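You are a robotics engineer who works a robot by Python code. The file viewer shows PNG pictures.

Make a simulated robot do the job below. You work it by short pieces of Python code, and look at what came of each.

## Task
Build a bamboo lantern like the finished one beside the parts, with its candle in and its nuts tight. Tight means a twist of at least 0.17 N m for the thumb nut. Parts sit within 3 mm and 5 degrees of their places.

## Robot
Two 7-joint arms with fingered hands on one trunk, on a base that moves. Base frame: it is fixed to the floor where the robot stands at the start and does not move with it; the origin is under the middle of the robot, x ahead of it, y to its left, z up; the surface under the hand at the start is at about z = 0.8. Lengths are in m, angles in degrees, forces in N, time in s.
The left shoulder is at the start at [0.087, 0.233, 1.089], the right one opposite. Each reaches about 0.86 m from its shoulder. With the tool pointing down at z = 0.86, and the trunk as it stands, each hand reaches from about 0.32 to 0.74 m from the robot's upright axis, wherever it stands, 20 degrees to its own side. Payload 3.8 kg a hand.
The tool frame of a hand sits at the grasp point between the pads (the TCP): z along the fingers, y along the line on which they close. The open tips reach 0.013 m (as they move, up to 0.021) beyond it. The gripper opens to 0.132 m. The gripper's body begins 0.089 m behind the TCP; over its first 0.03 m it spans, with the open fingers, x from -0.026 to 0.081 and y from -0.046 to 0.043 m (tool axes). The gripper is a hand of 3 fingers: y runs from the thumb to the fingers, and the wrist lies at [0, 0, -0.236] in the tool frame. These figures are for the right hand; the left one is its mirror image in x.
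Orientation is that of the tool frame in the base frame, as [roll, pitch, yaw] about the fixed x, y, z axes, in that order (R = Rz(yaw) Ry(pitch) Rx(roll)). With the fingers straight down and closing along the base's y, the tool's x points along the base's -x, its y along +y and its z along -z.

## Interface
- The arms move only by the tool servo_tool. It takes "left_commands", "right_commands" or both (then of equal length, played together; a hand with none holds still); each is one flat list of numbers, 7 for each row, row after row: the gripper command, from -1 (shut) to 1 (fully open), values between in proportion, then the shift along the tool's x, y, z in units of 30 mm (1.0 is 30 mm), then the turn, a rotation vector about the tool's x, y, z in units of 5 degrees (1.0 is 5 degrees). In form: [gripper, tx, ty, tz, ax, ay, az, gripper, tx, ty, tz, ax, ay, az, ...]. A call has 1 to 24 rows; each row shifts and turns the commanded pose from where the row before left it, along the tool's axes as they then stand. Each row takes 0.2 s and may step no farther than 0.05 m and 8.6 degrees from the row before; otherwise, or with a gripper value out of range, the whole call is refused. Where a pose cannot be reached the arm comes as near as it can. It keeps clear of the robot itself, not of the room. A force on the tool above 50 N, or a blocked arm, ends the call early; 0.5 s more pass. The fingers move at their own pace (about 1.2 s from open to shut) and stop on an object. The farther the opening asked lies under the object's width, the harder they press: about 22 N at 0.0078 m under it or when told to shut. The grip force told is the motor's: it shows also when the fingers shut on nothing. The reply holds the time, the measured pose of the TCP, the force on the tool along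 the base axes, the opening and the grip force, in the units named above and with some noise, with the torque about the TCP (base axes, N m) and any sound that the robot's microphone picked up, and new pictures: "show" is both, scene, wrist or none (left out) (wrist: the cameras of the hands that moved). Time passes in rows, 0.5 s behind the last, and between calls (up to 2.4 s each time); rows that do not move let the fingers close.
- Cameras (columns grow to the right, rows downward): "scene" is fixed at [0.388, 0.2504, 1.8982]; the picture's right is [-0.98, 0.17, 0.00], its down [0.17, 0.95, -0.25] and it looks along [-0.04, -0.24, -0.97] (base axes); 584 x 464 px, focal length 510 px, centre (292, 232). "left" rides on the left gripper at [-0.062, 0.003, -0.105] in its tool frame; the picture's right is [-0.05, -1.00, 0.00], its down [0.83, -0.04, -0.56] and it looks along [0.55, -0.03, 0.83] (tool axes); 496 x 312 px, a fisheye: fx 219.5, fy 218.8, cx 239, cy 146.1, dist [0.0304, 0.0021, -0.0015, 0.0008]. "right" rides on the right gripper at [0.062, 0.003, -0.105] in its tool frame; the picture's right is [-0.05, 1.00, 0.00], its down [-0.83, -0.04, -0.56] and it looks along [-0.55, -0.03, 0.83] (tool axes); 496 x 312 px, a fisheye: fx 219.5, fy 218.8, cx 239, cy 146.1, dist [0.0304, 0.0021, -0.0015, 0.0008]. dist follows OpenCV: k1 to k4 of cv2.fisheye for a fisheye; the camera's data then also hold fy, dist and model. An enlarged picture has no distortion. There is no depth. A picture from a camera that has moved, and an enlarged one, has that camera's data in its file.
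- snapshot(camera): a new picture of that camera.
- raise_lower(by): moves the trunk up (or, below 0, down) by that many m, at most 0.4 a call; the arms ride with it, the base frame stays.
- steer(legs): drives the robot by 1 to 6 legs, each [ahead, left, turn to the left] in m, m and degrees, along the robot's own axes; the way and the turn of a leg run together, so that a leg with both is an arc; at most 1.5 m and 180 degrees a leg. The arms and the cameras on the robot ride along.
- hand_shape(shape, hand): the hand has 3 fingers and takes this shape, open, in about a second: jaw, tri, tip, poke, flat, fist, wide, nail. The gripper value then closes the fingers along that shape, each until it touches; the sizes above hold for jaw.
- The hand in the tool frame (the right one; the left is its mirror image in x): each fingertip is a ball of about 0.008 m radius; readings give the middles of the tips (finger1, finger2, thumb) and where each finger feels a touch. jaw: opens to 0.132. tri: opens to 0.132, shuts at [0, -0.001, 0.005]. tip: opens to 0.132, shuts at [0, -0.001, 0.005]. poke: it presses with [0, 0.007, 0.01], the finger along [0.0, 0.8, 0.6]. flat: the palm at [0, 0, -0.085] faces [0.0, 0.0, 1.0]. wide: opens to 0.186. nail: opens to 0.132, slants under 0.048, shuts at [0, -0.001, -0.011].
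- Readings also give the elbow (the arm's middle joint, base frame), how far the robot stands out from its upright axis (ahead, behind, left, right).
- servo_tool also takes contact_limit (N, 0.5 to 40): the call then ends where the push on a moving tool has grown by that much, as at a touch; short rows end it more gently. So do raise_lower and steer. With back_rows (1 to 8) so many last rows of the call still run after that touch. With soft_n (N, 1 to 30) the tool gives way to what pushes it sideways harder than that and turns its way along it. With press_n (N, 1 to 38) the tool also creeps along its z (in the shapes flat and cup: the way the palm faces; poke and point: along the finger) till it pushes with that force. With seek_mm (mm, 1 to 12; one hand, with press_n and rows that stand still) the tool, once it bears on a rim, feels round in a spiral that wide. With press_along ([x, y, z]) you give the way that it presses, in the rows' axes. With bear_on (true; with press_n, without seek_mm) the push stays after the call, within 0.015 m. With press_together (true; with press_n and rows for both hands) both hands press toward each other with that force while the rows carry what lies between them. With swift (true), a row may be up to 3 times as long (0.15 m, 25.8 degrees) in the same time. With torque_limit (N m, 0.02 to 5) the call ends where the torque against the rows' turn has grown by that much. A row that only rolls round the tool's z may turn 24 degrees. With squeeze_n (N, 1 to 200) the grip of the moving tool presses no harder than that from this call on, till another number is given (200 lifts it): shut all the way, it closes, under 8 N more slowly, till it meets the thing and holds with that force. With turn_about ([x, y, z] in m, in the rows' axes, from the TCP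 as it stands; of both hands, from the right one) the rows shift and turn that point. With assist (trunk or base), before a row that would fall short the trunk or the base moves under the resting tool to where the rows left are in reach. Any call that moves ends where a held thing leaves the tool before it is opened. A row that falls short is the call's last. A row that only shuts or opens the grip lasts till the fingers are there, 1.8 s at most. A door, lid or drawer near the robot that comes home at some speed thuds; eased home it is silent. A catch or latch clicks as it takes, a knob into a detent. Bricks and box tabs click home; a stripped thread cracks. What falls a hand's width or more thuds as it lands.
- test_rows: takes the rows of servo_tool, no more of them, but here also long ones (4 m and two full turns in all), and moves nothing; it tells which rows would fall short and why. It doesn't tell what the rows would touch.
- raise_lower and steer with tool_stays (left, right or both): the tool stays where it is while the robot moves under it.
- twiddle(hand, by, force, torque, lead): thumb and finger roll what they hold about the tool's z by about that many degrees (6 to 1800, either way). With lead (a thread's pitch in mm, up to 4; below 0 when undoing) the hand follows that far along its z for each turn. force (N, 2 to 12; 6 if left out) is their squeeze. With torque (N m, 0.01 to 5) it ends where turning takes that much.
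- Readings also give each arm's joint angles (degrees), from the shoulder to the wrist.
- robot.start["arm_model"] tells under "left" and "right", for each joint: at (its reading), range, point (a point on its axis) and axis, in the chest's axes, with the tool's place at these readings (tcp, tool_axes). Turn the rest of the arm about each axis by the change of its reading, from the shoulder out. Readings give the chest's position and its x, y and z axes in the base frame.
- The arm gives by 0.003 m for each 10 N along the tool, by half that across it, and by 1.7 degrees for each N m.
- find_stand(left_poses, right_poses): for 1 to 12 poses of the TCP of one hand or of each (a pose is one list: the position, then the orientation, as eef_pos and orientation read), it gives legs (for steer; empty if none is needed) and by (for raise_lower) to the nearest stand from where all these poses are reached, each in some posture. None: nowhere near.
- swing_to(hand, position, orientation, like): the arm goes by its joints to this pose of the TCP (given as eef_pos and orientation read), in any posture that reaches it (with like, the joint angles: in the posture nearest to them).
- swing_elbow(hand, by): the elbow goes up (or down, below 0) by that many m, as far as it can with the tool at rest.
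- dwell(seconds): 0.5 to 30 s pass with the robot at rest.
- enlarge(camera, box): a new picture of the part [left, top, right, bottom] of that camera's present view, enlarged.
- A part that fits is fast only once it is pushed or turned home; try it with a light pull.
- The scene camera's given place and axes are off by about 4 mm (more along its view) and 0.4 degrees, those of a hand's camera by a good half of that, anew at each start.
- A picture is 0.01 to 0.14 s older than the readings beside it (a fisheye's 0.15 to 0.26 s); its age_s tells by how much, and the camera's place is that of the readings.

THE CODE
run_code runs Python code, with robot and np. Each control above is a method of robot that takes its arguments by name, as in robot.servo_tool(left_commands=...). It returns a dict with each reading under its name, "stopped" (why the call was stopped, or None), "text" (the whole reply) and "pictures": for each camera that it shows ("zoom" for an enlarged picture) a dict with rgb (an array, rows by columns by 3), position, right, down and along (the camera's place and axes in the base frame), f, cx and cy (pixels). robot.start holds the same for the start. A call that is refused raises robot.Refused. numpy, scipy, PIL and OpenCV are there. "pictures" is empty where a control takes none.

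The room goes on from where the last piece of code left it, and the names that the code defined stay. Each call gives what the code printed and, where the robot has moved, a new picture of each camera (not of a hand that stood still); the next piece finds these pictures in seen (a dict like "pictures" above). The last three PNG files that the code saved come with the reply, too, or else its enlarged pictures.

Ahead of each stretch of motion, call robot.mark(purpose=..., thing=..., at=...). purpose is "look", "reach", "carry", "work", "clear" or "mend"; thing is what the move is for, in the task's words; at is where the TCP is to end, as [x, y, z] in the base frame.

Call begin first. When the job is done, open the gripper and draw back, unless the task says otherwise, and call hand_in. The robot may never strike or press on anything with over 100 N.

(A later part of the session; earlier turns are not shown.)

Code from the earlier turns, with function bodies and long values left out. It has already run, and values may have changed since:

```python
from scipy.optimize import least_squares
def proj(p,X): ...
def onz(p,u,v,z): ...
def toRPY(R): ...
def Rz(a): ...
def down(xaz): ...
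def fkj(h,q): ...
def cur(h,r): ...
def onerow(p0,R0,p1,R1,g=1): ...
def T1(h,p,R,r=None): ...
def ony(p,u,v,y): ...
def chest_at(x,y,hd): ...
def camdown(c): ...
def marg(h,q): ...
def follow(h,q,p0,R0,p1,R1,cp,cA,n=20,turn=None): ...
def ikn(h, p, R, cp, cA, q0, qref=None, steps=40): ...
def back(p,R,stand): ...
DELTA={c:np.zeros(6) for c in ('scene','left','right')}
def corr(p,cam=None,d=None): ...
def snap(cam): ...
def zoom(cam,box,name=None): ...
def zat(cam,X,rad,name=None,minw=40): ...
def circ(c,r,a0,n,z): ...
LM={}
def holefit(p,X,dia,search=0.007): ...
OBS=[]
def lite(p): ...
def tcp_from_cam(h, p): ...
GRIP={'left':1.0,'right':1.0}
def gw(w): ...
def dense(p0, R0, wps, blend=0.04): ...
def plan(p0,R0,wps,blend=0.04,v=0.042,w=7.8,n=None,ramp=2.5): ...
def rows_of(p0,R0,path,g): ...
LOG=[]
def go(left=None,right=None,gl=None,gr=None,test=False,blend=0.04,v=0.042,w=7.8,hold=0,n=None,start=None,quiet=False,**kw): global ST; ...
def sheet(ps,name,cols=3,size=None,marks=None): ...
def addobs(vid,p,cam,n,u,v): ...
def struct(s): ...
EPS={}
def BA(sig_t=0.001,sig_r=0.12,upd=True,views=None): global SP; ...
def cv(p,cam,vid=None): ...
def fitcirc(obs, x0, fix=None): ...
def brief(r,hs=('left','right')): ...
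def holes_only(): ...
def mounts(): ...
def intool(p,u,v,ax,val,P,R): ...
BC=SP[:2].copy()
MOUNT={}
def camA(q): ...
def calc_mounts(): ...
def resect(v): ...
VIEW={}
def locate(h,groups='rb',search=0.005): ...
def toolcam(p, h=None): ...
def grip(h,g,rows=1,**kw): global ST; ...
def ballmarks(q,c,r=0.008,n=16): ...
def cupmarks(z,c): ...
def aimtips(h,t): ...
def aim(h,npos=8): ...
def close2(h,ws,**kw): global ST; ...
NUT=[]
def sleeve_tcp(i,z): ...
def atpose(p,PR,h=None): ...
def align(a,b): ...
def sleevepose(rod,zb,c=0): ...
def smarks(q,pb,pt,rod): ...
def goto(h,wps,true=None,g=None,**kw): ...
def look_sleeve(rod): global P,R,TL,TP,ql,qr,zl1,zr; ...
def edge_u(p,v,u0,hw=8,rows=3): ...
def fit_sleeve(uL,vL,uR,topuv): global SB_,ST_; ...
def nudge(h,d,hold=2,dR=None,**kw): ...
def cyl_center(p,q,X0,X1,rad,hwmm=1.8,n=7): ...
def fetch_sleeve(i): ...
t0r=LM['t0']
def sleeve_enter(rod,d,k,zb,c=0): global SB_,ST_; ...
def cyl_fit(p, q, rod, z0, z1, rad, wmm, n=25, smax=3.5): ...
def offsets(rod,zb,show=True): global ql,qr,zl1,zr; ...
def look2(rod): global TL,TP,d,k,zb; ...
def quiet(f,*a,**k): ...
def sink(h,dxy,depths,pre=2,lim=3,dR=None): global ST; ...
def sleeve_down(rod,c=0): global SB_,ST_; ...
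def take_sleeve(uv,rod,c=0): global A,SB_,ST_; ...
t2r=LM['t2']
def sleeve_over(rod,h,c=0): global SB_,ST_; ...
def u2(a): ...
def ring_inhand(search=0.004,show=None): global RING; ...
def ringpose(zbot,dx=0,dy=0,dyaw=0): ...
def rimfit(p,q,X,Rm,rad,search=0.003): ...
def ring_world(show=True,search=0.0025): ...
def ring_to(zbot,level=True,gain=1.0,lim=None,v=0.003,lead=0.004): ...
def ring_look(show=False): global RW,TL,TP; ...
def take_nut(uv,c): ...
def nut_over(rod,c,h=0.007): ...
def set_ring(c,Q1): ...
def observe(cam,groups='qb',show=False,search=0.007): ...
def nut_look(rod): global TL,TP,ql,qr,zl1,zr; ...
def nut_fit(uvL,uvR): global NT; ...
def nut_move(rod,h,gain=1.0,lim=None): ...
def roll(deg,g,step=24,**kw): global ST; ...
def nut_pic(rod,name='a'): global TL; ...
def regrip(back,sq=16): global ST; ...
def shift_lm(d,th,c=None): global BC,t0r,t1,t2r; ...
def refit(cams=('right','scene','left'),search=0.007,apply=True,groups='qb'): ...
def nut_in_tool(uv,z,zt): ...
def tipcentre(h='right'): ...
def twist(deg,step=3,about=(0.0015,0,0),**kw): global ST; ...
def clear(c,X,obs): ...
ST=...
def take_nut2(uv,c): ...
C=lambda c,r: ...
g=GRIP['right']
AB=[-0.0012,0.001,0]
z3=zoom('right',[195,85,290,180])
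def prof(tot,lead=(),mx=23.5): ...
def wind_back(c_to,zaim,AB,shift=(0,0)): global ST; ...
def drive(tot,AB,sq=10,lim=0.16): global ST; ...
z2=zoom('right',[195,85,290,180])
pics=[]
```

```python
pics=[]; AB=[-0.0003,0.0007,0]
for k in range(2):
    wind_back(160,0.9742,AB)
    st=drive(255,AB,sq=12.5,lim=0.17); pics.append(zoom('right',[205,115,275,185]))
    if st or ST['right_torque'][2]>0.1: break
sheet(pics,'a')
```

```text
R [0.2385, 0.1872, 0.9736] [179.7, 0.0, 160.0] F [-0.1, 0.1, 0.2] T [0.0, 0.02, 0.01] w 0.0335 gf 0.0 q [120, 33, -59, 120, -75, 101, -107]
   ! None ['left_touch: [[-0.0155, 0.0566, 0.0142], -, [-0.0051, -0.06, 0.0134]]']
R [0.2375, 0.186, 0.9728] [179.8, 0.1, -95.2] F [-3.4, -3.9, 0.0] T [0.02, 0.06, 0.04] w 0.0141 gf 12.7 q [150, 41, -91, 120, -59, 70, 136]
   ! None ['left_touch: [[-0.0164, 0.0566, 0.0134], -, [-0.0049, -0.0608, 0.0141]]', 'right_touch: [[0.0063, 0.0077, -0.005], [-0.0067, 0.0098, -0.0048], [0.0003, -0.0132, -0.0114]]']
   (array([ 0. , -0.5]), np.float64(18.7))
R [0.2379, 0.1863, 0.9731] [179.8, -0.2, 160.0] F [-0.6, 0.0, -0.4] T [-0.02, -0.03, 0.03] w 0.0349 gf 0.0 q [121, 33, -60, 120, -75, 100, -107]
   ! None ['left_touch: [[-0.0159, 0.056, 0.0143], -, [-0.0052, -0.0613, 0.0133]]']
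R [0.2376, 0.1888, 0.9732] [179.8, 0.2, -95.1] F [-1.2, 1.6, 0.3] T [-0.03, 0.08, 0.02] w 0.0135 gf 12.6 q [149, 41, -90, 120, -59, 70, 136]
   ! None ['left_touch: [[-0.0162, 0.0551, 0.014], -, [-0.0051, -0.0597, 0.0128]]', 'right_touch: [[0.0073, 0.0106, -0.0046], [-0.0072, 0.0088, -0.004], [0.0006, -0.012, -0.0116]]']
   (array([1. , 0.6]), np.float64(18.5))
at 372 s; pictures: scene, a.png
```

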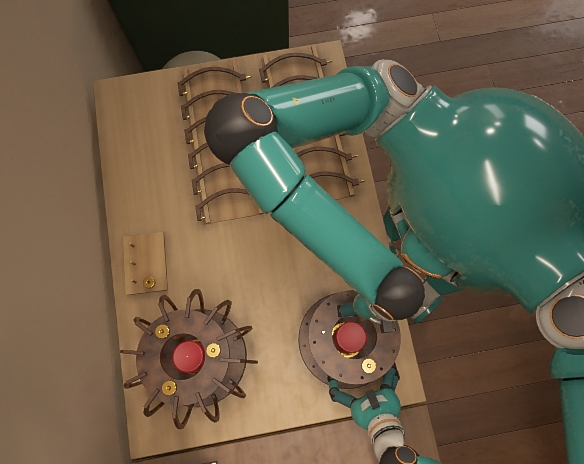

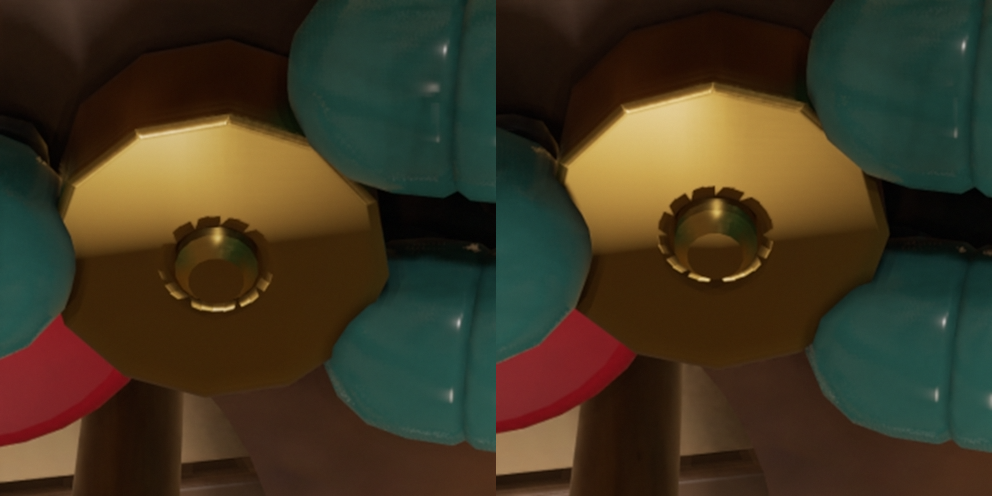

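```python
AB=[0.0005,0.0006,0]
wind_back(160,0.9742,AB)
st=drive(255,AB,sq=13,lim=0.17); z1=zoom('right',[205,115,275,185]); sheet([z1],'a')
```

```text
R [0.2385, 0.1862, 0.9717] [179.9, -0.3, 160.3] F [0.0, 0.4, -0.5] T [0.0, -0.01, -0.01] w 0.0342 gf 0.0 q [119, 33, -59, 120, -75, 100, -107]
   ! None ['left_touch: [[-0.0156, 0.055, 0.0147], -, [-0.005, -0.0602, 0.0122]]']
R [0.2371, 0.189, 0.9742] [179.9, 0.4, -95.4] F [-3.7, 5.1, 0.4] T [0.02, 0.05, 0.03] w 0.014 gf 13.5 q [149, 41, -90, 120, -59, 71, 136]
   ! None ['left_touch: [[-0.0165, 0.0557, 0.0143], -, [-0.0046, -0.0607, 0.0131]]', 'right_touch: [[0.0082, 0.0099, -0.005], [-0.0074, 0.0075, -0.0049], [0.0019, -0.0129, -0.008]]']
   (array([1.1, 0.8]), np.float64(18.6))
at 379 s; pictures: scene, a.png
```

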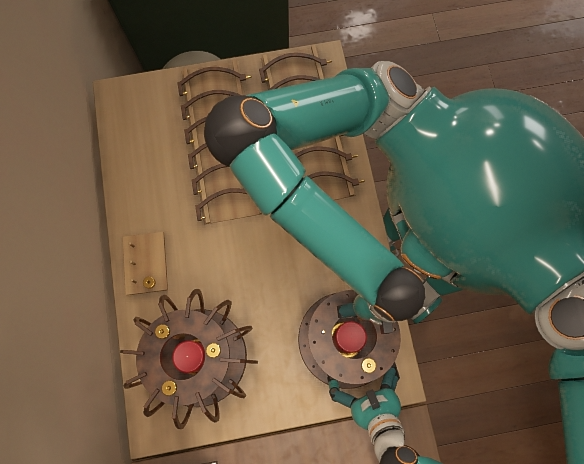

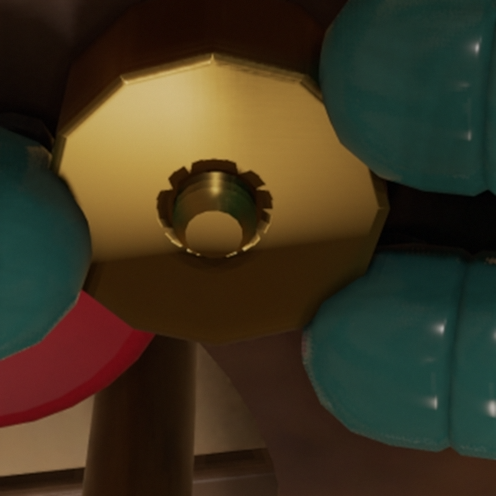

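```python
AB=[0.0008,0.0006,0]
wind_back(100,0.9742,AB)
z0=zoom('right',[205,115,275,185])
st=drive(195,AB,sq=13,lim=0.17); z1=zoom('right',[205,115,275,185]); sheet([z0,z1],'a')
```

```text
R [0.2377, 0.1851, 0.973] [179.8, -0.1, 100.2] F [0.2, -0.5, -0.3] T [-0.02, -0.02, 0.03] w 0.0328 gf 0.3 q [126, 36, -64, 120, -72, 95, -48]
   ! None ['left_touch: [[-0.0161, 0.0564, 0.0138], -, [-0.0055, -0.0605, 0.013]]']
R [0.2378, 0.1847, 0.9732] [-179.9, 0.0, -89.8] F [-0.4, -1.6, 1.0] T [0.02, 0.04, -0.01] w 0.0143 gf 13.1 q [148, 42, -88, 121, -60, 73, 132]
   ! stopped in row 12 (right hand): the torque grew by the amount asked; the commanded pose is now the measured one ['left_touch: [[-0.016, 0.0557, 0.0141], -, [-0.0046, -0.0608, 0.0136]]', 'right_touch: [[0.0069, 0.007, -0.0038], [-0.0077, 0.0111, -0.0034], [-0.0007, -0.0122, -0.0099]]', 'stopped in row 12 (right hand): the torque grew by the amount asked; the commanded pose is now the measured one']
   (array([-1.9,  0.3]), np.float64(18.1))
at 386 s; pictures: scene, right, a.png
```

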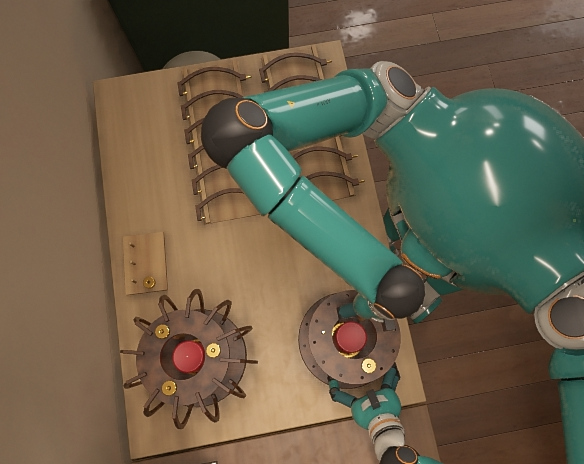

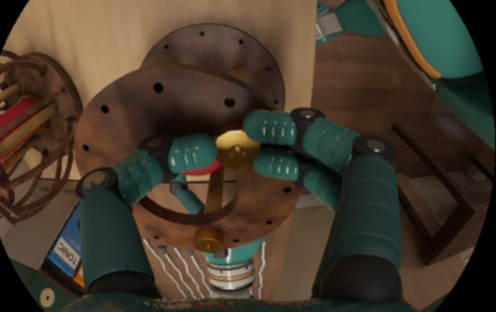

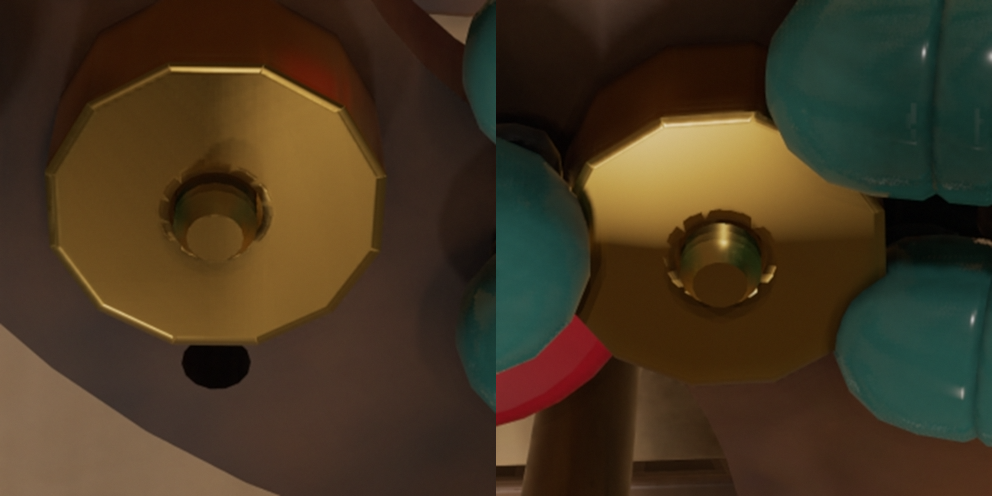

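```python
g=GRIP['right']
ST=robot.servo_tool(right_commands=[g,-0.8/30,0,0,0,0,0.6]*2+[g,0,0,0,0,0,0.6]*4,torque_limit=0.36); LOG.append(ST['text']); brief(ST); print(tipcentre())
z2=zoom('right',[205,115,275,185]); sheet([z1,z2],'a')
```

```text
L [0.2685, 0.2782, 0.8388] [174.2, -45.3, -76.2] F [-0.4, 2.6, 18.9] T [0.04, -0.27, -0.04] w 0.0902 gf 0.0 q [92, 80, -78, 120, -51, 50, 24]
R [0.236, 0.1837, 0.9737] [-179.7, -0.3, -106.9] F [-3.4, -8.7, 1.4] T [0.08, -0.05, 0.17] w 0.0126 gf 13.2 q [150, 41, -90, 120, -58, 71, 148]
   ! None ['left_touch: [[-0.0162, 0.0576, 0.014], -, [-0.0047, -0.0603, 0.0126]]', 'right_touch: [[0.0075, 0.0045, -0.0067], [-0.0075, 0.0109, -0.0046], [-0.003, -0.0119, -0.0073]]']
(array([-3. , -0.3]), np.float64(18.0))
at 388 s; pictures: scene, right, a.png
```

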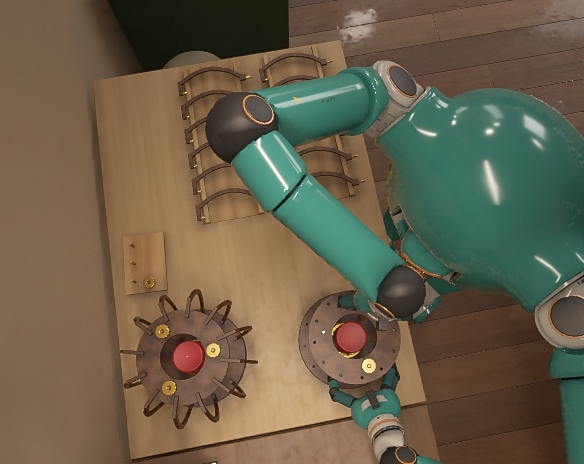

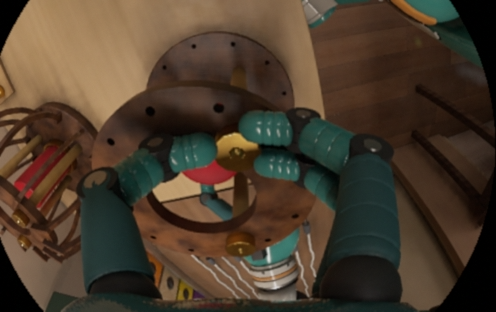

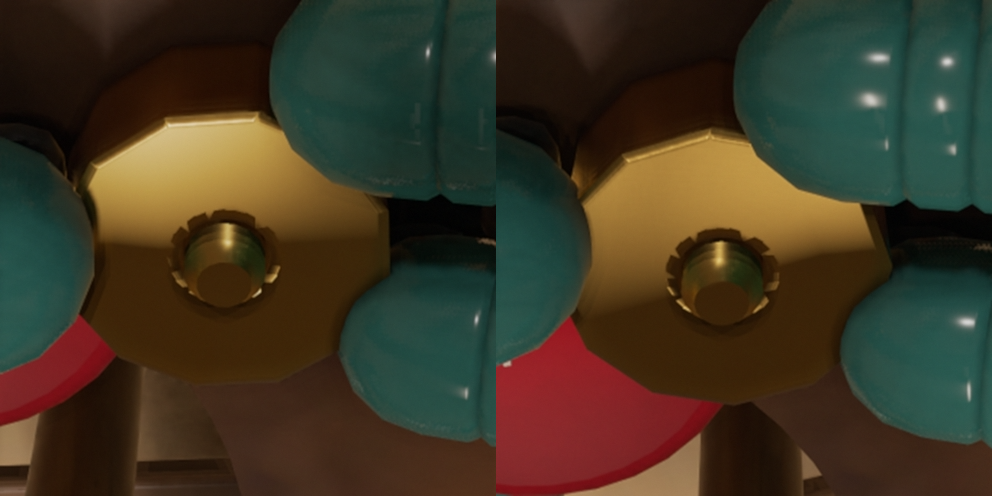

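```python
g=gw(0.034)
rows=[g,0,0,0,0,0,0]+[g,-1.5/30,0,0,0,0,-0.4]+[g,-1.5/30,0,0,0,0,-1.5]+[g,0,0,0,0,0,-3]*2+[g,0,0,0,0,0,-1.5]
ST=robot.servo_tool(right_commands=rows); GRIP['right']=g; brief(ST,['right'])
z0=zoom('right',[195,95,290,180])
zt=ST['right_eef_pos'][2]-0.9857
sheet([z0],'a',marks=[proj(toolcam(z0),circ(np.array([0.0018,0,0]),0.012,0,12,zt))]); print(proj(toolcam(z0),[[0.0018,0,zt],[0.0028,0,zt],[0.0018,0.001,zt]]))
```

```text
R [0.2402, 0.1891, 0.9718] [-179.8, -0.1, -60.4] F [0.4, -0.2, -0.5] T [0.05, 0.0, 0.01] w 0.0339 gf 0.0 q [143, 41, -83, 120, -63, 78, 105]
   ! None ['left_touch: [[-0.0156, 0.056, 0.014], -, [-0.0049, -0.0605, 0.0131]]']
[[214.3655 294.0863]
 [213.7489 285.5327]
 [224.5915 293.6578]]
at 391 s; pictures: scene, right, a.png
```

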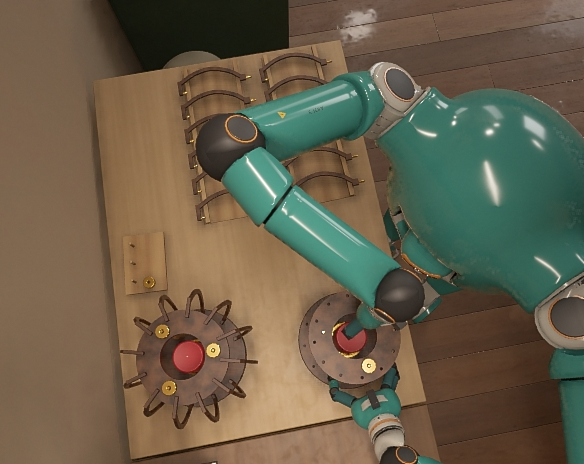

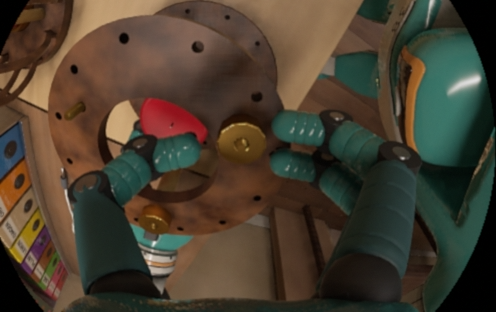

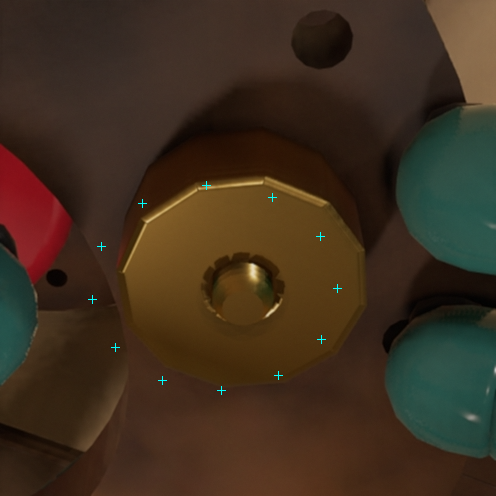

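```python
g2=gw(0.003)
ST=robot.servo_tool(right_commands=[gw(0.03),0,2.7/30,-0.6/30,0,0,0]+[gw(0.026),0,0,0,0,0,0]+[g2,0,0,0,0,0,0],squeeze_n=13.5); GRIP['right']=g2; brief(ST,['right']); cc=tipcentre(); print(cc)
z1=zoom('right',[195,95,290,180])
if cc[0][0]>0:
    twist(24,about=(0.001,0,0),torque_limit=0.40)
z2=zoom('right',[195,95,290,180]); sheet([z1,z2],'a')
```

```text
R [0.2365, 0.1887, 0.9728] [-179.9, -0.2, -60.6] F [-0.25, 0.06, 0.4] T [-0.02, 0.01, 0.03] w 0.016 gf 9.3 q [143, 40, -82, 120, -63, 78, 105]
   ! None ['left_touch: [[-0.0156, 0.0562, 0.0139], -, [-0.0046, -0.0601, 0.013]]', 'right_touch: [[0.009, 0.0092, -0.0061], [-0.0078, 0.0094, -0.0061], [0.0016, -0.0127, -0.0112]]']
(array([ 1. , -0.8]), np.float64(19.3))
L [0.2688, 0.2779, 0.8389] [174.1, -45.1, -76.0] F [-0.1, 2.5, 16.8] T [0.01, -0.08, -0.09] w 0.089 gf 0.0 q [92, 80, -78, 120, -51, 50, 24]
R [0.2382, 0.1856, 0.9745] [-179.8, -0.3, -84.2] F [-1.1, -3.8, -0.1] T [0.06, 0.03, 0.23] w 0.014 gf 14.0 q [147, 41, -87, 120, -60, 74, 127]
   ! None ['left_touch: [[-0.0165, 0.0548, 0.0137], -, [-0.0047, -0.0603, 0.0135]]', 'right_touch: [[0.0076, 0.0084, -0.0048], [-0.0073, 0.0101, -0.0042], [0.0015, -0.012, -0.0099]]']
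  tips [[0.012, 0.0127, -0.0106], [-0.0119, 0.0144, -0.0097], [-0.0002, -0.0182, -0.0122]] (array([-0.9, -0.1]), np.float64(18.2))
at 395 s; pictures: scene, right, a.png
```

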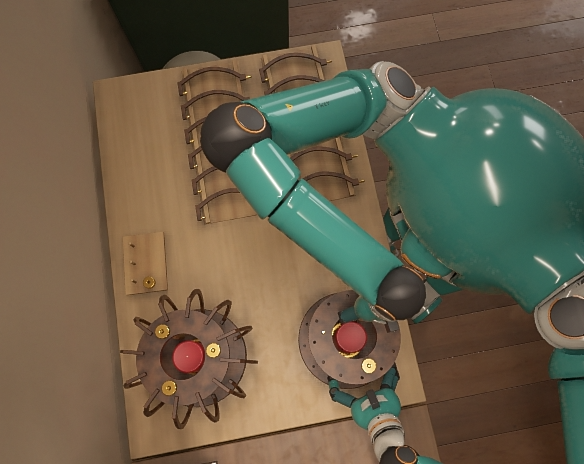

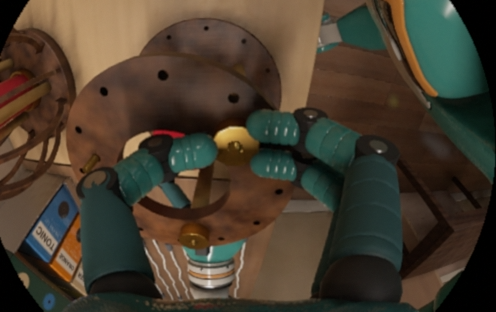

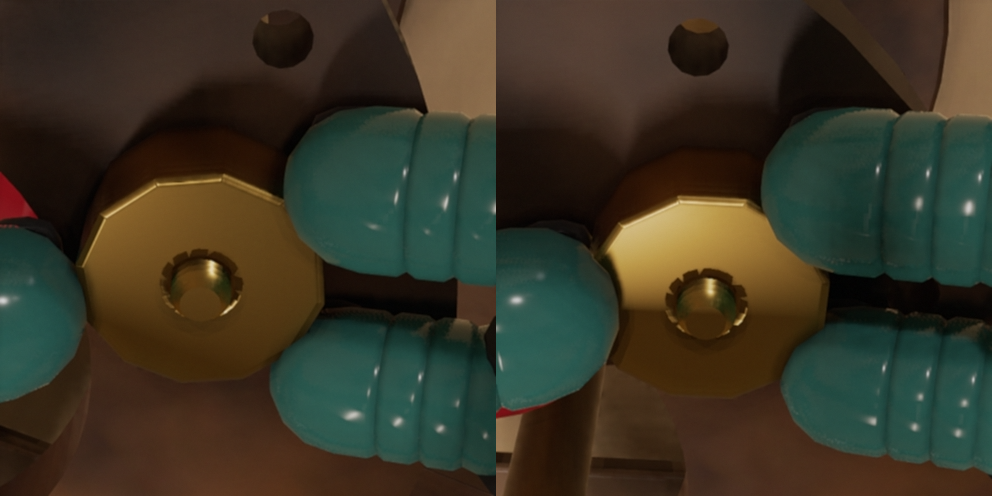

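```python
ST=robot.dwell(seconds=0.5); brief(ST,['right'])
if ST['right_torque'][2]>=0.195:
    robot.mark(purpose='reach',thing='thumb nut',at=[float(NUT[2][0]),float(NUT[2][1]),0.81])
    A=aim('right',4); Rt=down(-50); H=np.array([NUT[2][0],NUT[2][1]-0.001,0.838])
    W=[(A[0]+[0,0,0.05],A[1]),([0.46,0.02,1.03],down(-60)),(H+[-0.005,-0.01,0.07],Rt),(H,Rt)]
    if go(right=W+[(H-[0,0,0.033],Rt)],test=True,blend=[0.02,0.1,0.04,0.01],start={'right':A}):
        print('ok')
    P0=H; 
    for s in (0.06,0.1,0.14,0.2): print(s,np.hypot(P0[0]-0.588,P0[1]-0.214))
```

```text
R [0.2382, 0.1856, 0.9745] [-179.8, -0.3, -84.2] F [0.0, -4.4, -0.13] T [0.04, 0.04, 0.21] w 0.014 gf 13.0 q [147, 41, -87, 120, -60, 74, 127]
   ! None ['left_touch: [[-0.0159, 0.0555, 0.0136], -, [-0.0047, -0.0603, 0.0125]]', 'right_touch: [[0.0068, 0.0082, -0.0038], [-0.0073, 0.0102, -0.0031], [0.0008, -0.012, -0.0106]]']
18 rows: ['every row is in reach']
ok
0.06 0.19839837853244288
0.1 0.19839837853244288
0.14 0.19839837853244288
0.2 0.19839837853244288
at 396 s; pictures: scene
```

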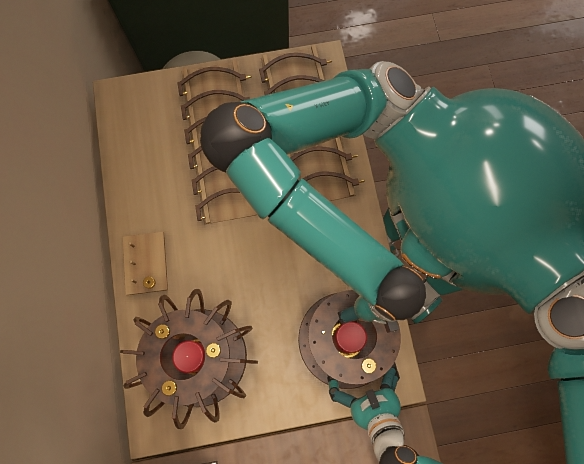

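```python
ST=robot.servo_tool(right_commands=[gw(0.033),0,0,0,0,0,0]); GRIP['right']=gw(0.033)
z3=zoom('right',[195,95,290,180]); sheet([z2,z3],'b')
go(right=W,blend=[0.02,0.1,0.04],start={'right':A},v=0.04,hold=1)
A=aim('right',8); z=zat('right',NUT[2],0.03); sheet([z],'a',marks=[proj(atpose(z,A),circ(NUT[2],0.012,0,12,0.8196))]); print(A[0],ST['right_fingertips'])
```

```text
R [0.6675, 0.0322, 0.8376] [-180.0, 0.0, -49.9] F [-0.4, 0.2, 0.3] T [0.0, -0.01, -0.01] w 0.0328 gf 0.2 q [112, 67, -91, 74, -78, 78, 18]
   ! None ['left_touch: [[-0.016, 0.0574, 0.014], -, [-0.0044, -0.0592, 0.0127]]']
   err right [ 1.1  0.4 -0.4] [ 0.  -0.   0.1] rows 19
[0.6665 0.0317 0.8383] [[0.0113, 0.0253, -0.0095], [-0.0123, 0.0237, -0.0105], [0.0005, -0.0258, -0.0117]]
at 403 s; pictures: scene, right, b.png, a.png
```

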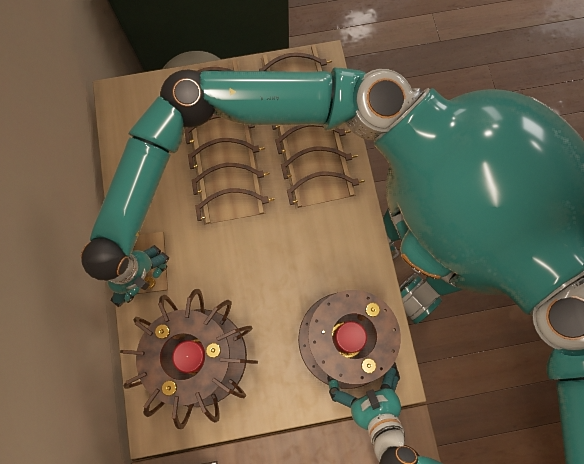

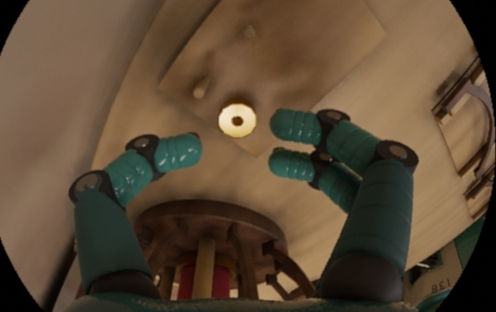

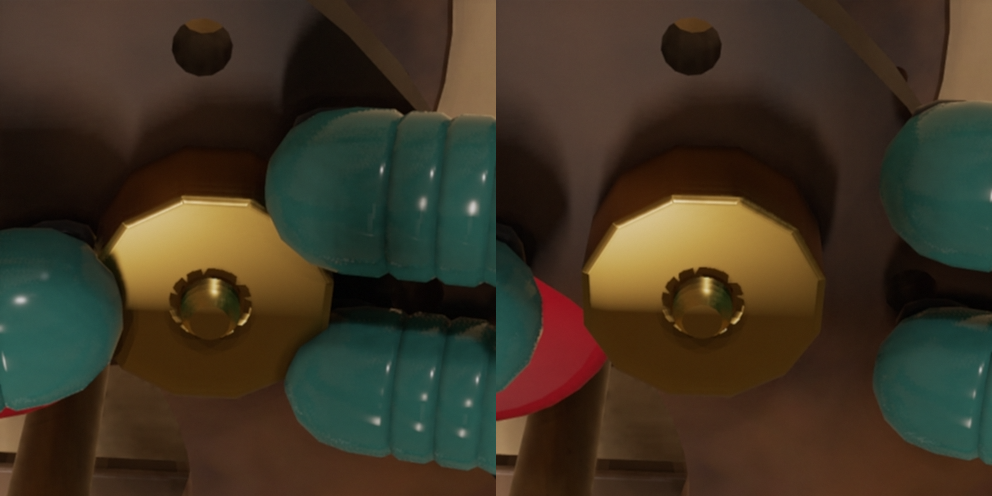

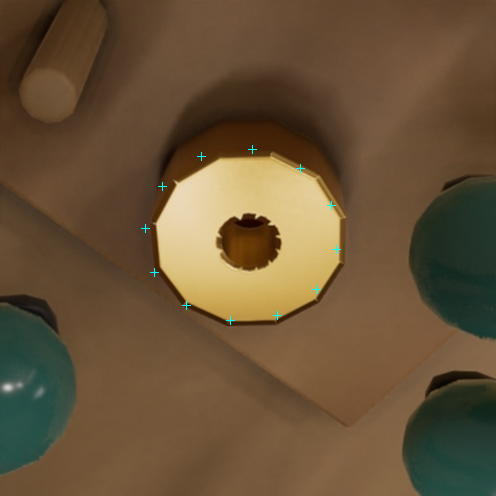

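```python
take_nut2((249,239),-50)
z1=zoom('right',[195,95,290,180]); sheet([z1],'b')
cc=tipcentre(); NT=np.array([cc[0][0]/1000,cc[0][1]/1000,-0.0125])
assert 0.012<ST['right_gripper_width']<0.02
rod=t2r; Rt=down(150); G=(np.array([rod[0],rod[1],rod[2]+0.008+0.012])-Rt@NT,Rt); A=aim('right',4)
W=[(A[0]+[0,0,0.04],A[1]),([0.55,0.0,0.96],down(0)),([0.43,0.08,1.03],down(70)),(G[0]+[0,0,0.025],Rt),G]; bl=[0.02,0.06,0.06,0.02]
robot.mark(purpose='carry',thing='thumb nut',at=[float(rod[0]),float(rod[1]),1.0])
if go(right=W,test=True,blend=bl,start={'right':A}): go(right=W,blend=bl,start={'right':A},v=0.038,w=8.3,hold=2)
print(tipcentre())
TP=locate('right','qb'); P,R=TP
z2=zoom('right',[195,85,290,180]); z3=zoom('right',[220,100,260,140]); 
Xr=R.T@(rod-[0,0,0.0137]-P); print('rod foot in tool',Xr,proj(toolcam(z3),[Xr,Xr+[0.001,0,0],Xr+[0,0.001,0]]))
sheet([z2,z3],'a',marks=[proj(toolcam(z2),circ(NT,0.012,0,12,NT[2])),proj(toolcam(z3),np.vstack([C(Xr,0.003),Xr]))])
```

```text
[0.6657 0.0321 0.8196]
R [0.6664, 0.0328, 0.8048] [-180.0, 0.0, -49.9] F [-0.7, 0.2, 0.5] T [-0.03, 0.0, -0.03] w 0.0332 gf 0.1 q [109, 66, -91, 74, -79, 75, 18]
   ! None ['left_touch: [[-0.0156, 0.0569, 0.0143], -, [-0.0049, -0.0613, 0.0128]]', 'right_touch: [[0.0121, 0.0197, -0.0018], -, -]']
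   err right [ 0.3  0.3 -1.4] [ 0.  -0.   0.1] rows 5
R [0.666, 0.0326, 0.8052] [-180.0, 0.0, -49.9] F [0.05, 0.16, 0.13] T [-0.03, -0.01, -0.02] w 0.0176 gf 4.0 q [109, 66, -91, 74, -79, 75, 18]
   ! None ['left_touch: [[-0.0164, 0.0567, 0.0138], -, [-0.0045, -0.0612, 0.0122]]', 'right_touch: [[0.0092, 0.0095, -0.0108], [-0.0073, 0.0087, -0.0103], [0.0021, -0.0108, -0.0122]]']
   tips [[0.0122, 0.0165, -0.0097], [-0.0118, 0.0152, -0.0107], [-0.0002, -0.0171, -0.012]]
(array([1. , 1.6]), np.float64(18.7))
30 rows: ['every row is in reach']
R [0.3302, 0.2072, 0.9952] [179.9, 0.0, 149.9] F [-0.21, -0.14, -0.69] T [0.02, 0.01, -0.03] w 0.0152 gf 6.7 q [128, 43, -67, 107, -71, 97, -118]
   ! None ['left_touch: [[-0.0161, 0.0548, 0.0144], -, [-0.0046, -0.06, 0.0135]]', 'right_touch: [[0.0087, 0.0098, -0.0092], [-0.0082, 0.0087, -0.0081], [0.0018, -0.0121, -0.0119]]']
   err right [ 0.3 -0.7 -1. ] [ 0.09 -0.05 -0.1 ] rows 30
(array([1.4, 1.4]), np.float64(18.6))
view 122 right 10 [ 1.86 -1.96]
  resect rms 0.18 [ 1.14 -1.47 -0.09  0.48 -0.02 -0.35]
  tool [0.3285 0.2093 0.9953] [-179.87   -0.58  150.13] minus reading [-1.7  2.1  0.1] [0.09 0.62 0.23]
rod foot in tool [-0.0012  0.0012  0.0204] [[239.0741 250.7411]
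 [238.3689 238.7135]
 [252.4108 250.1315]]
at 414 s; pictures: scene, right, b.png, a.png
```

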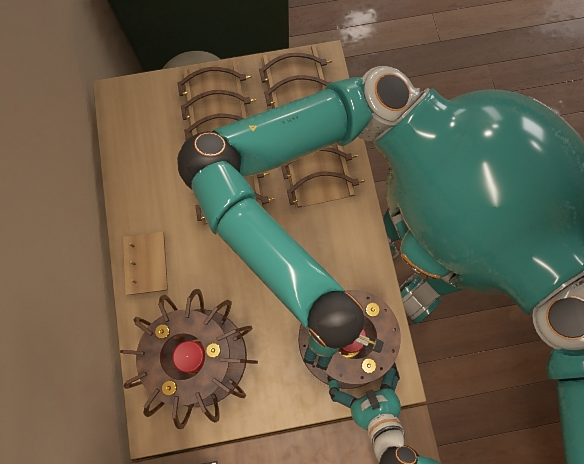

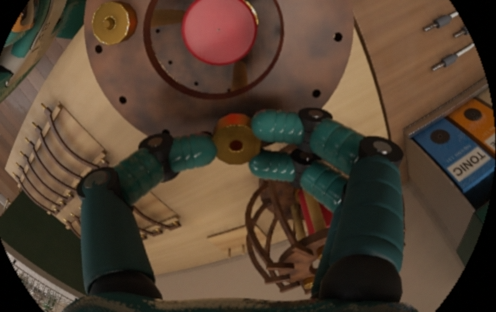

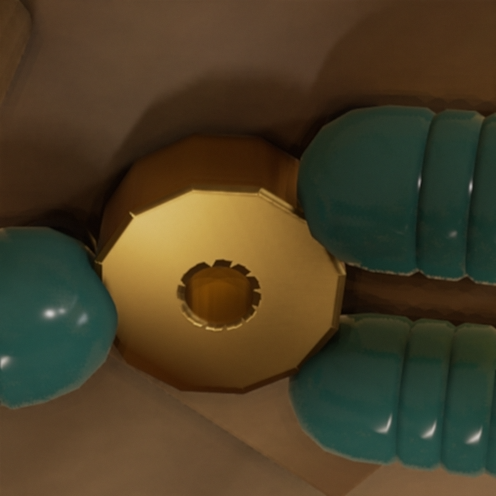

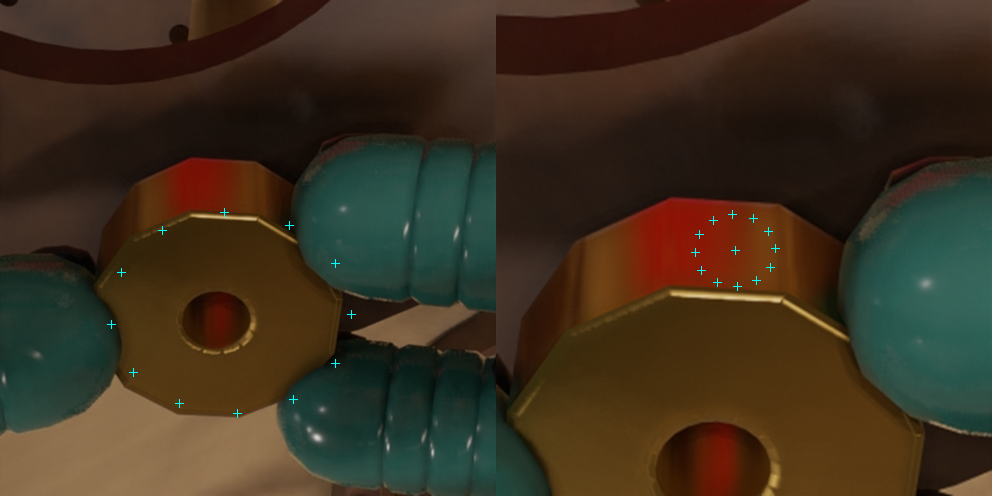

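```python
NT=nut_in_tool((218,316),z2,-0.0144); print(NT)
v=VIEW['right']; ob=[o for o in OBS if o[0]==v]; print([o[2] for o in ob])
for o in ob:
    q=cv(o[1],'right',v); print(o[2],((onz(q,o[3],o[4],LM[o[2]][2])-LM[o[2]])[:2]*1000).round(2))
zt0=zat('right',t0r,0.02,minw=30); q=cv(zt0,'right',v); sheet([zt0],'a',marks=[proj(q,np.vstack([t0r,C(t0r-[0,0,0.003],0.012)]))])
```

```text
[ 0.0027  0.0004 -0.0144]
['q10', 'q2', 'q3', 'q4', 'q7', 'q8', 'q9', 'b8', 'b9', 'b10']
q10 [-0.01  0.18]
q2 [-0.2  -0.24]
q3 [ 0.09 -0.15]
q4 [0.15 0.08]
q7 [-0.13  0.12]
q8 [-0.06  0.01]
q9 [0.   0.02]
b8 [ 0.01 -0.36]
b9 [0.18 0.  ]
b10 [0.11 0.43]
at 414 s; pictures: a.png
```

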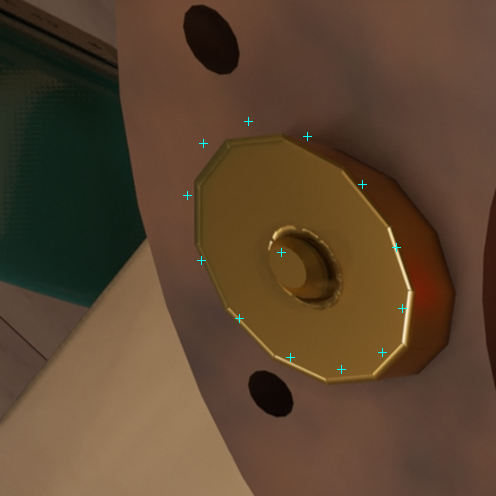

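```python
print({k:(LM[k]*1000).round(1).tolist() for k in ('Q0','Q1','Q2','t0','t1','t2')})
ob2=[(o[1],o[2],o[3],o[4]) for o in ob]+[(lite(zt0),'t0',287,267)]
cB=np.array([BC[0],BC[1],0])
def res(x):
    e=x[:6]; r=[]
    for p,n,u,v_ in ob2:
        X=LM[n]
        if n[0]=='q': X=cB+Rz(np.degrees(x[8]))@(X-cB)+[x[6],x[7],0]
        q=corr(p,'right',DELTA['right']+e); r.append((proj(q,X)[0]-[u,v_])/q['f']*((X-q['position'])@q['along'])*1000/(0.1 if n[0]!='t' else 0.4))
    return np.r_[np.concatenate(r),e/np.r_[[0.003]*2,0.003,[np.radians(0.12)]*2,np.radians(1)],x[6:8]/0.002,x[8]/0.02]
s=least_squares(res,np.zeros(9),x_scale='jac'); print((s.x*np.r_[[1000]*3,[57.3]*3,1000,1000,57.3]).round(2),np.sqrt((s.fun**2).mean()))
q=corr(snap('right'),'right',DELTA['right']+s.x[:6]); q=corr(ob2[0][0],'right',DELTA['right']+s.x[:6]); 
EPS[999]=s.x[:6]; qq=cv(snap('right'),'right',999); R2=camA(qq)@MOUNT['right'][1].T; P2=qq['position']-R2@MOUNT['right'][0]; print(P2,toRPY(R2))
Qn=min(('Q0','Q1','Q2'),key=lambda k:np.linalg.norm(LM[k][:2]-t2r[:2]))
XQ=cB+Rz(np.degrees(s.x[8]))@(LM[Qn]-cB)+[s.x[6],s.x[7],0]
print('base-based',R2.T@(t2r-P2),'ring hole',R2.T@(XQ-P2),'ring hole (plain)',R.T@(LM[Qn]-P))
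```

```text
{'Q0': [330.4, 210.3, 975.0], 'Q1': [263.7, 280.8, 975.0], 'Q2': [236.0, 187.7, 975.0], 't0': [235.2, 187.7, 988.7], 't1': [263.4, 280.8, 988.7], 't2': [329.9, 209.8, 988.7]}
[ 0.61 -2.83 -1.14  0.05 -0.08  0.04 -0.75  0.33 -0.43] 0.49086362062611605
[0.3274 0.2093 0.9959] [179.9834  -0.1448 149.7769]
base-based [-0.0019  0.0017  0.0073] ring hole [-0.0015  0.0019  0.021 ] ring hole (plain) [-0.0014  0.0019  0.0204]
at 414 s; pictures: none, as the robot has not moved
```

```python
NT=np.array([0.0019,0.0007,-0.0135])
LMt2=P+R@[-0.0016,0.0018,0.0067]; print(LMt2,t2r)
d=R@[-0.0035,0.0011,0]*1000
A=aim('right',4); go(right=[(A[0]+d/1000*[1,1,0]+[0,0,-0.002],A[1]),(A[0]+d/1000*[1,1,0]+[0,0,-0.006],A[1])],start={'right':A},v=0.0025,blend=0.001,hold=1)
TP=locate('right','qb'); P,R=TP; print('rod in tool',R.T@(LMt2-P))
```

```text
[0.3307 0.2101 0.9886] [0.3299 0.2098 0.9887]
R [0.3342, 0.2069, 0.9899] [179.9, 0.0, 149.9] F [1.1, 1.6, -1.3] T [0.01, -0.03, 0.02] w 0.0152 gf 6.5 q [127, 44, -68, 107, -72, 97, -118]
   ! None ['left_touch: [[-0.0155, 0.057, 0.0134], -, [-0.005, -0.06, 0.0137]]', 'right_touch: [[0.0088, 0.0101, -0.0091], [-0.0083, 0.0077, -0.0086], [0.0025, -0.0124, -0.0109]]']
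   err right [ 0.6 -0.6 -1. ] [ 0.11 -0.06 -0.01] rows 7
view 123 right 10 [ 1.57 -0.57]
  resect rms 0.21 [ 0.72  0.26  0.1   0.59 -0.2  -0.21]
  tool [0.333  0.2084 0.9897] [-179.93   -0.57  150.06] minus reading [-1.2  1.5 -0.2] [0.13 0.58 0.16]
rod in tool [0.0028 0.0003 0.0011]
at 416 s; pictures: scene, right, 2935_zoom.png, 2938_zoom.png, 2940_zoom.png
```

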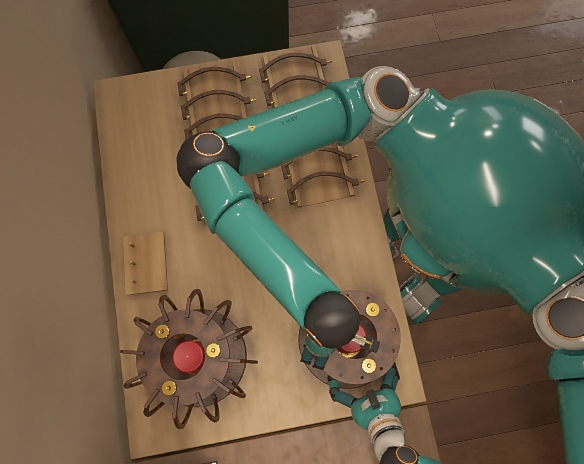

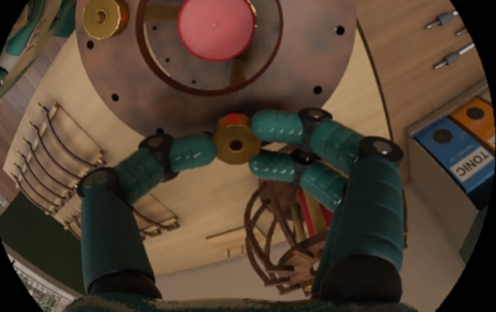

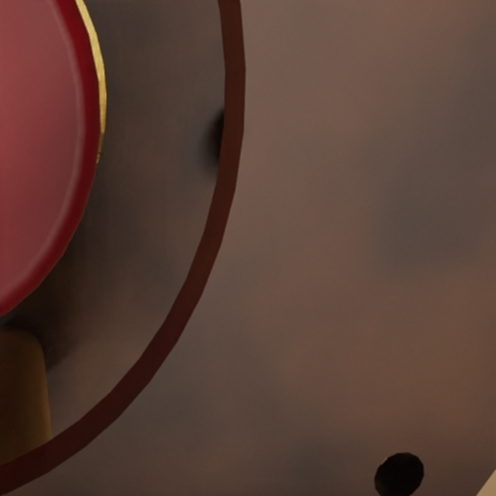

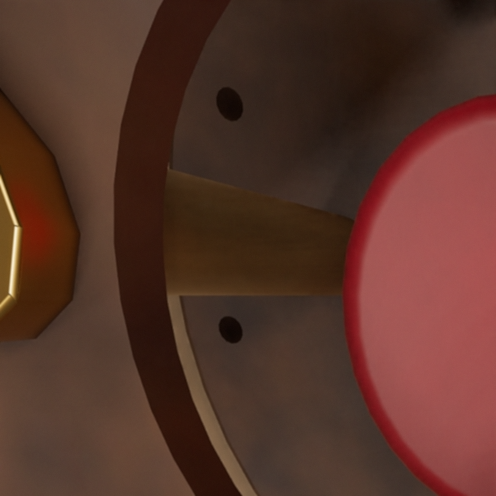

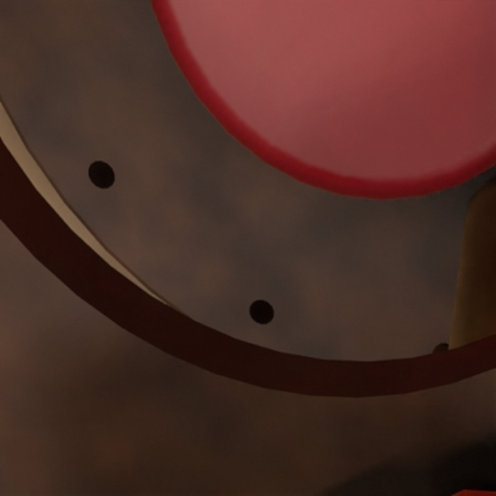

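```python
d=R@[0.0006,-0.0003,0]*1000
ok=sink('right',d[:2],[2,4,6,8,10,12,13.5,15,16],pre=0,lim=2.5)
print(tipcentre())
z2=zoom('right',[195,85,290,180]); sheet([z2],'a',marks=[proj(toolcam(z2),circ(NT,0.012,0,12,NT[2]))])
```

```text
aim [0.3336 0.2074 0.991 ]
R [0.3331, 0.207, 0.9856] [179.9, 0.1, 149.9] F [-0.9, -0.1, 0.1] T [0.0, 0.02, -0.01] w 0.0153 gf 7.6 q [126, 43, -68, 108, -72, 96, -118]
   ! stopped in row 4 (right hand): the force on the tool changed by as much as was asked; the commanded pose now lies on the row's line, as far along as the tool got ['left_touch: [[-0.0159, 0.0557, 0.0146], -, [-0.005, -0.0603, 0.0132]]', 'right_touch: [[0.0087, 0.0107, -0.0089], [-0.0072, 0.0082, -0.0073], [0.0023, -0.0121, -0.0111]]', "stopped in row 4 (right hand): the force on the tool changed by as much as was asked; the commanded pose now lies on the row's line, as far along as the tool got"]
(array([1.4, 1.4]), np.float64(18.6))
at 418 s; pictures: scene, right, a.png
```

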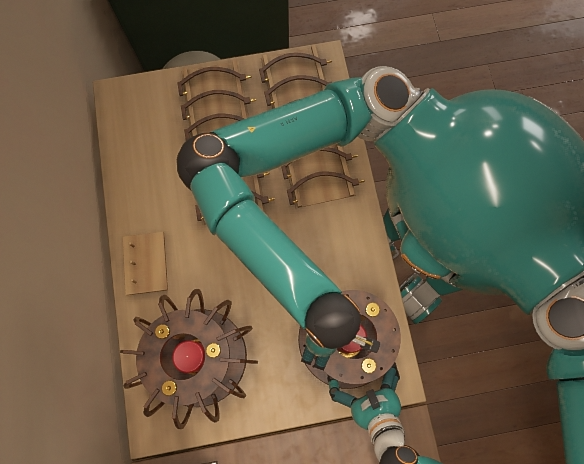

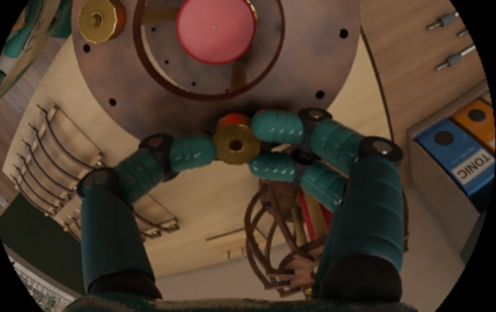

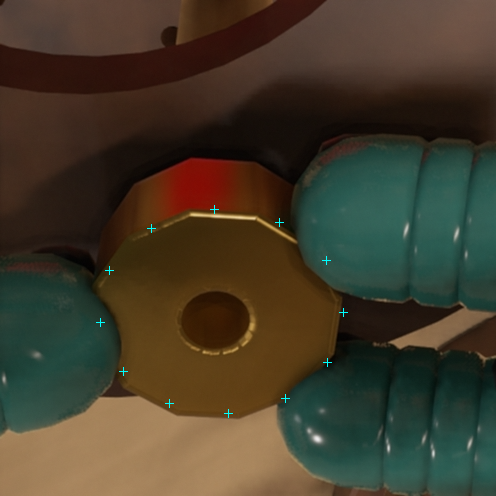

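```python
TP=locate('right','qb'); P,R=TP; print('rod in tool',R.T@(LMt2-P)); print(aim('right',8)[0]); z3=zoom('right',[215,125,257,167]); sheet([z3],'a')
```

```text
view 124 right 8 [ 2.1  -1.46]
  resect rms 0.18 [ 1.39 -0.89 -0.58  0.51 -0.25 -0.29]
  tool [0.3317 0.2091 0.9853] [-179.84   -0.58  150.06] minus reading [-1.4  2.1 -0.3] [0.12 0.72 0.16]
rod in tool [ 0.0014  0.0003 -0.0033]
[0.333  0.2075 0.9863]
at 418 s; pictures: scene, a.png
```

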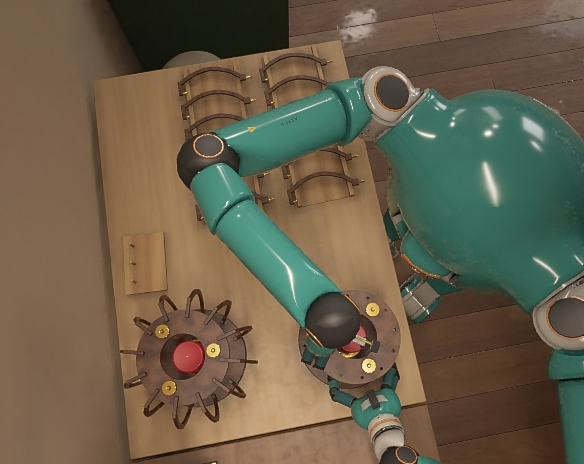

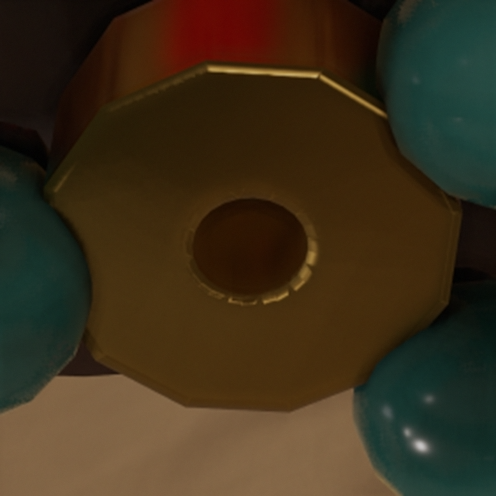

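```python
d=R@[-0.0006,-0.0004,0]*1000
ok=sink('right',d[:2],[1,2,3.5,5,6.5,8,9.5,10.5,11.5],pre=0,lim=4)
print(tipcentre())
z2=zoom('right',[195,85,290,180]); sheet([z2],'a',marks=[proj(toolcam(z2),circ(NT,0.012,0,12,NT[2]))])
```

```text
aim [0.333  0.2075 0.9863]
R [0.333, 0.2068, 0.9855] [179.9, 0.1, 149.9] F [0.0, 2.0, -0.4] T [-0.01, 0.01, -0.03] w 0.0157 gf 7.8 q [126, 44, -68, 108, -72, 96, -118]
   ! stopped in row 4 (right hand): the force on the tool changed by as much as was asked; the commanded pose now lies on the row's line, as far along as the tool got ['left_touch: [[-0.0162, 0.0566, 0.0143], -, [-0.0055, -0.0603, 0.0132]]', 'right_touch: [[0.0093, 0.0112, -0.0082], [-0.0059, 0.0093, -0.0064], [0.0016, -0.0116, -0.0104]]', "stopped in row 4 (right hand): the force on the tool changed by as much as was asked; the commanded pose now lies on the row's line, as far along as the tool got"]
(array([1.4, 1.4]), np.float64(18.6))
at 419 s; pictures: scene, a.png
```

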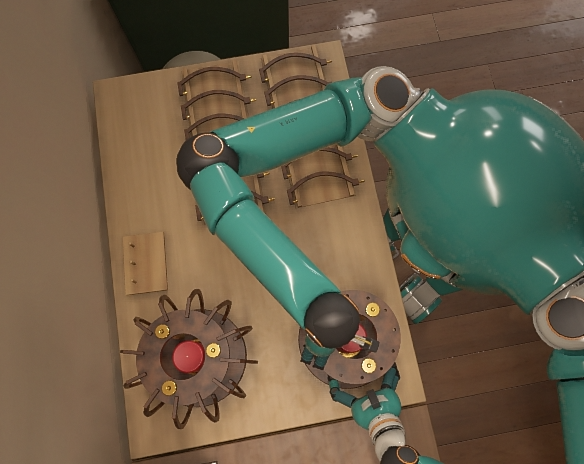

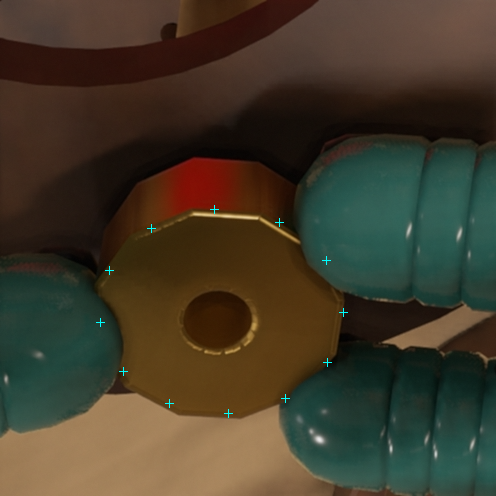

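```python
d=R@[0.0006,0.0014,0]*1000
ok=sink('right',d[:2],[1,2,3.5,5,6.5,8,9.5,10.5,11.5],pre=1,lim=4)
print(tipcentre())
z2=zoom('right',[195,85,290,180]); sheet([z2],'a',marks=[proj(toolcam(z2),circ(NT,0.012,0,12,NT[2]))])
```

```text
aim [0.3334 0.2069 0.9862]
R [0.334, 0.2085, 0.9748] [179.9, 0.0, 149.9] F [0.9, -2.3, -0.6] T [0.03, -0.01, 0.02] w 0.0158 gf 8.2 q [125, 43, -68, 108, -74, 96, -118]
   ! stopped in row 10 (right hand): the force on the tool changed by as much as was asked; the commanded pose now lies on the row's line, as far along as the tool got ['left_touch: [[-0.0159, 0.0574, 0.0135], -, [-0.0045, -0.0604, 0.0135]]', 'right_touch: [[0.0081, 0.0098, -0.0071], [-0.0068, 0.0082, -0.006], [0.002, -0.013, -0.0105]]', "stopped in row 10 (right hand): the force on the tool changed by as much as was asked; the commanded pose now lies on the row's line, as far along as the tool got"]
(array([1.1, 1.5]), np.float64(18.7))
at 422 s; pictures: scene, right, a.png
```

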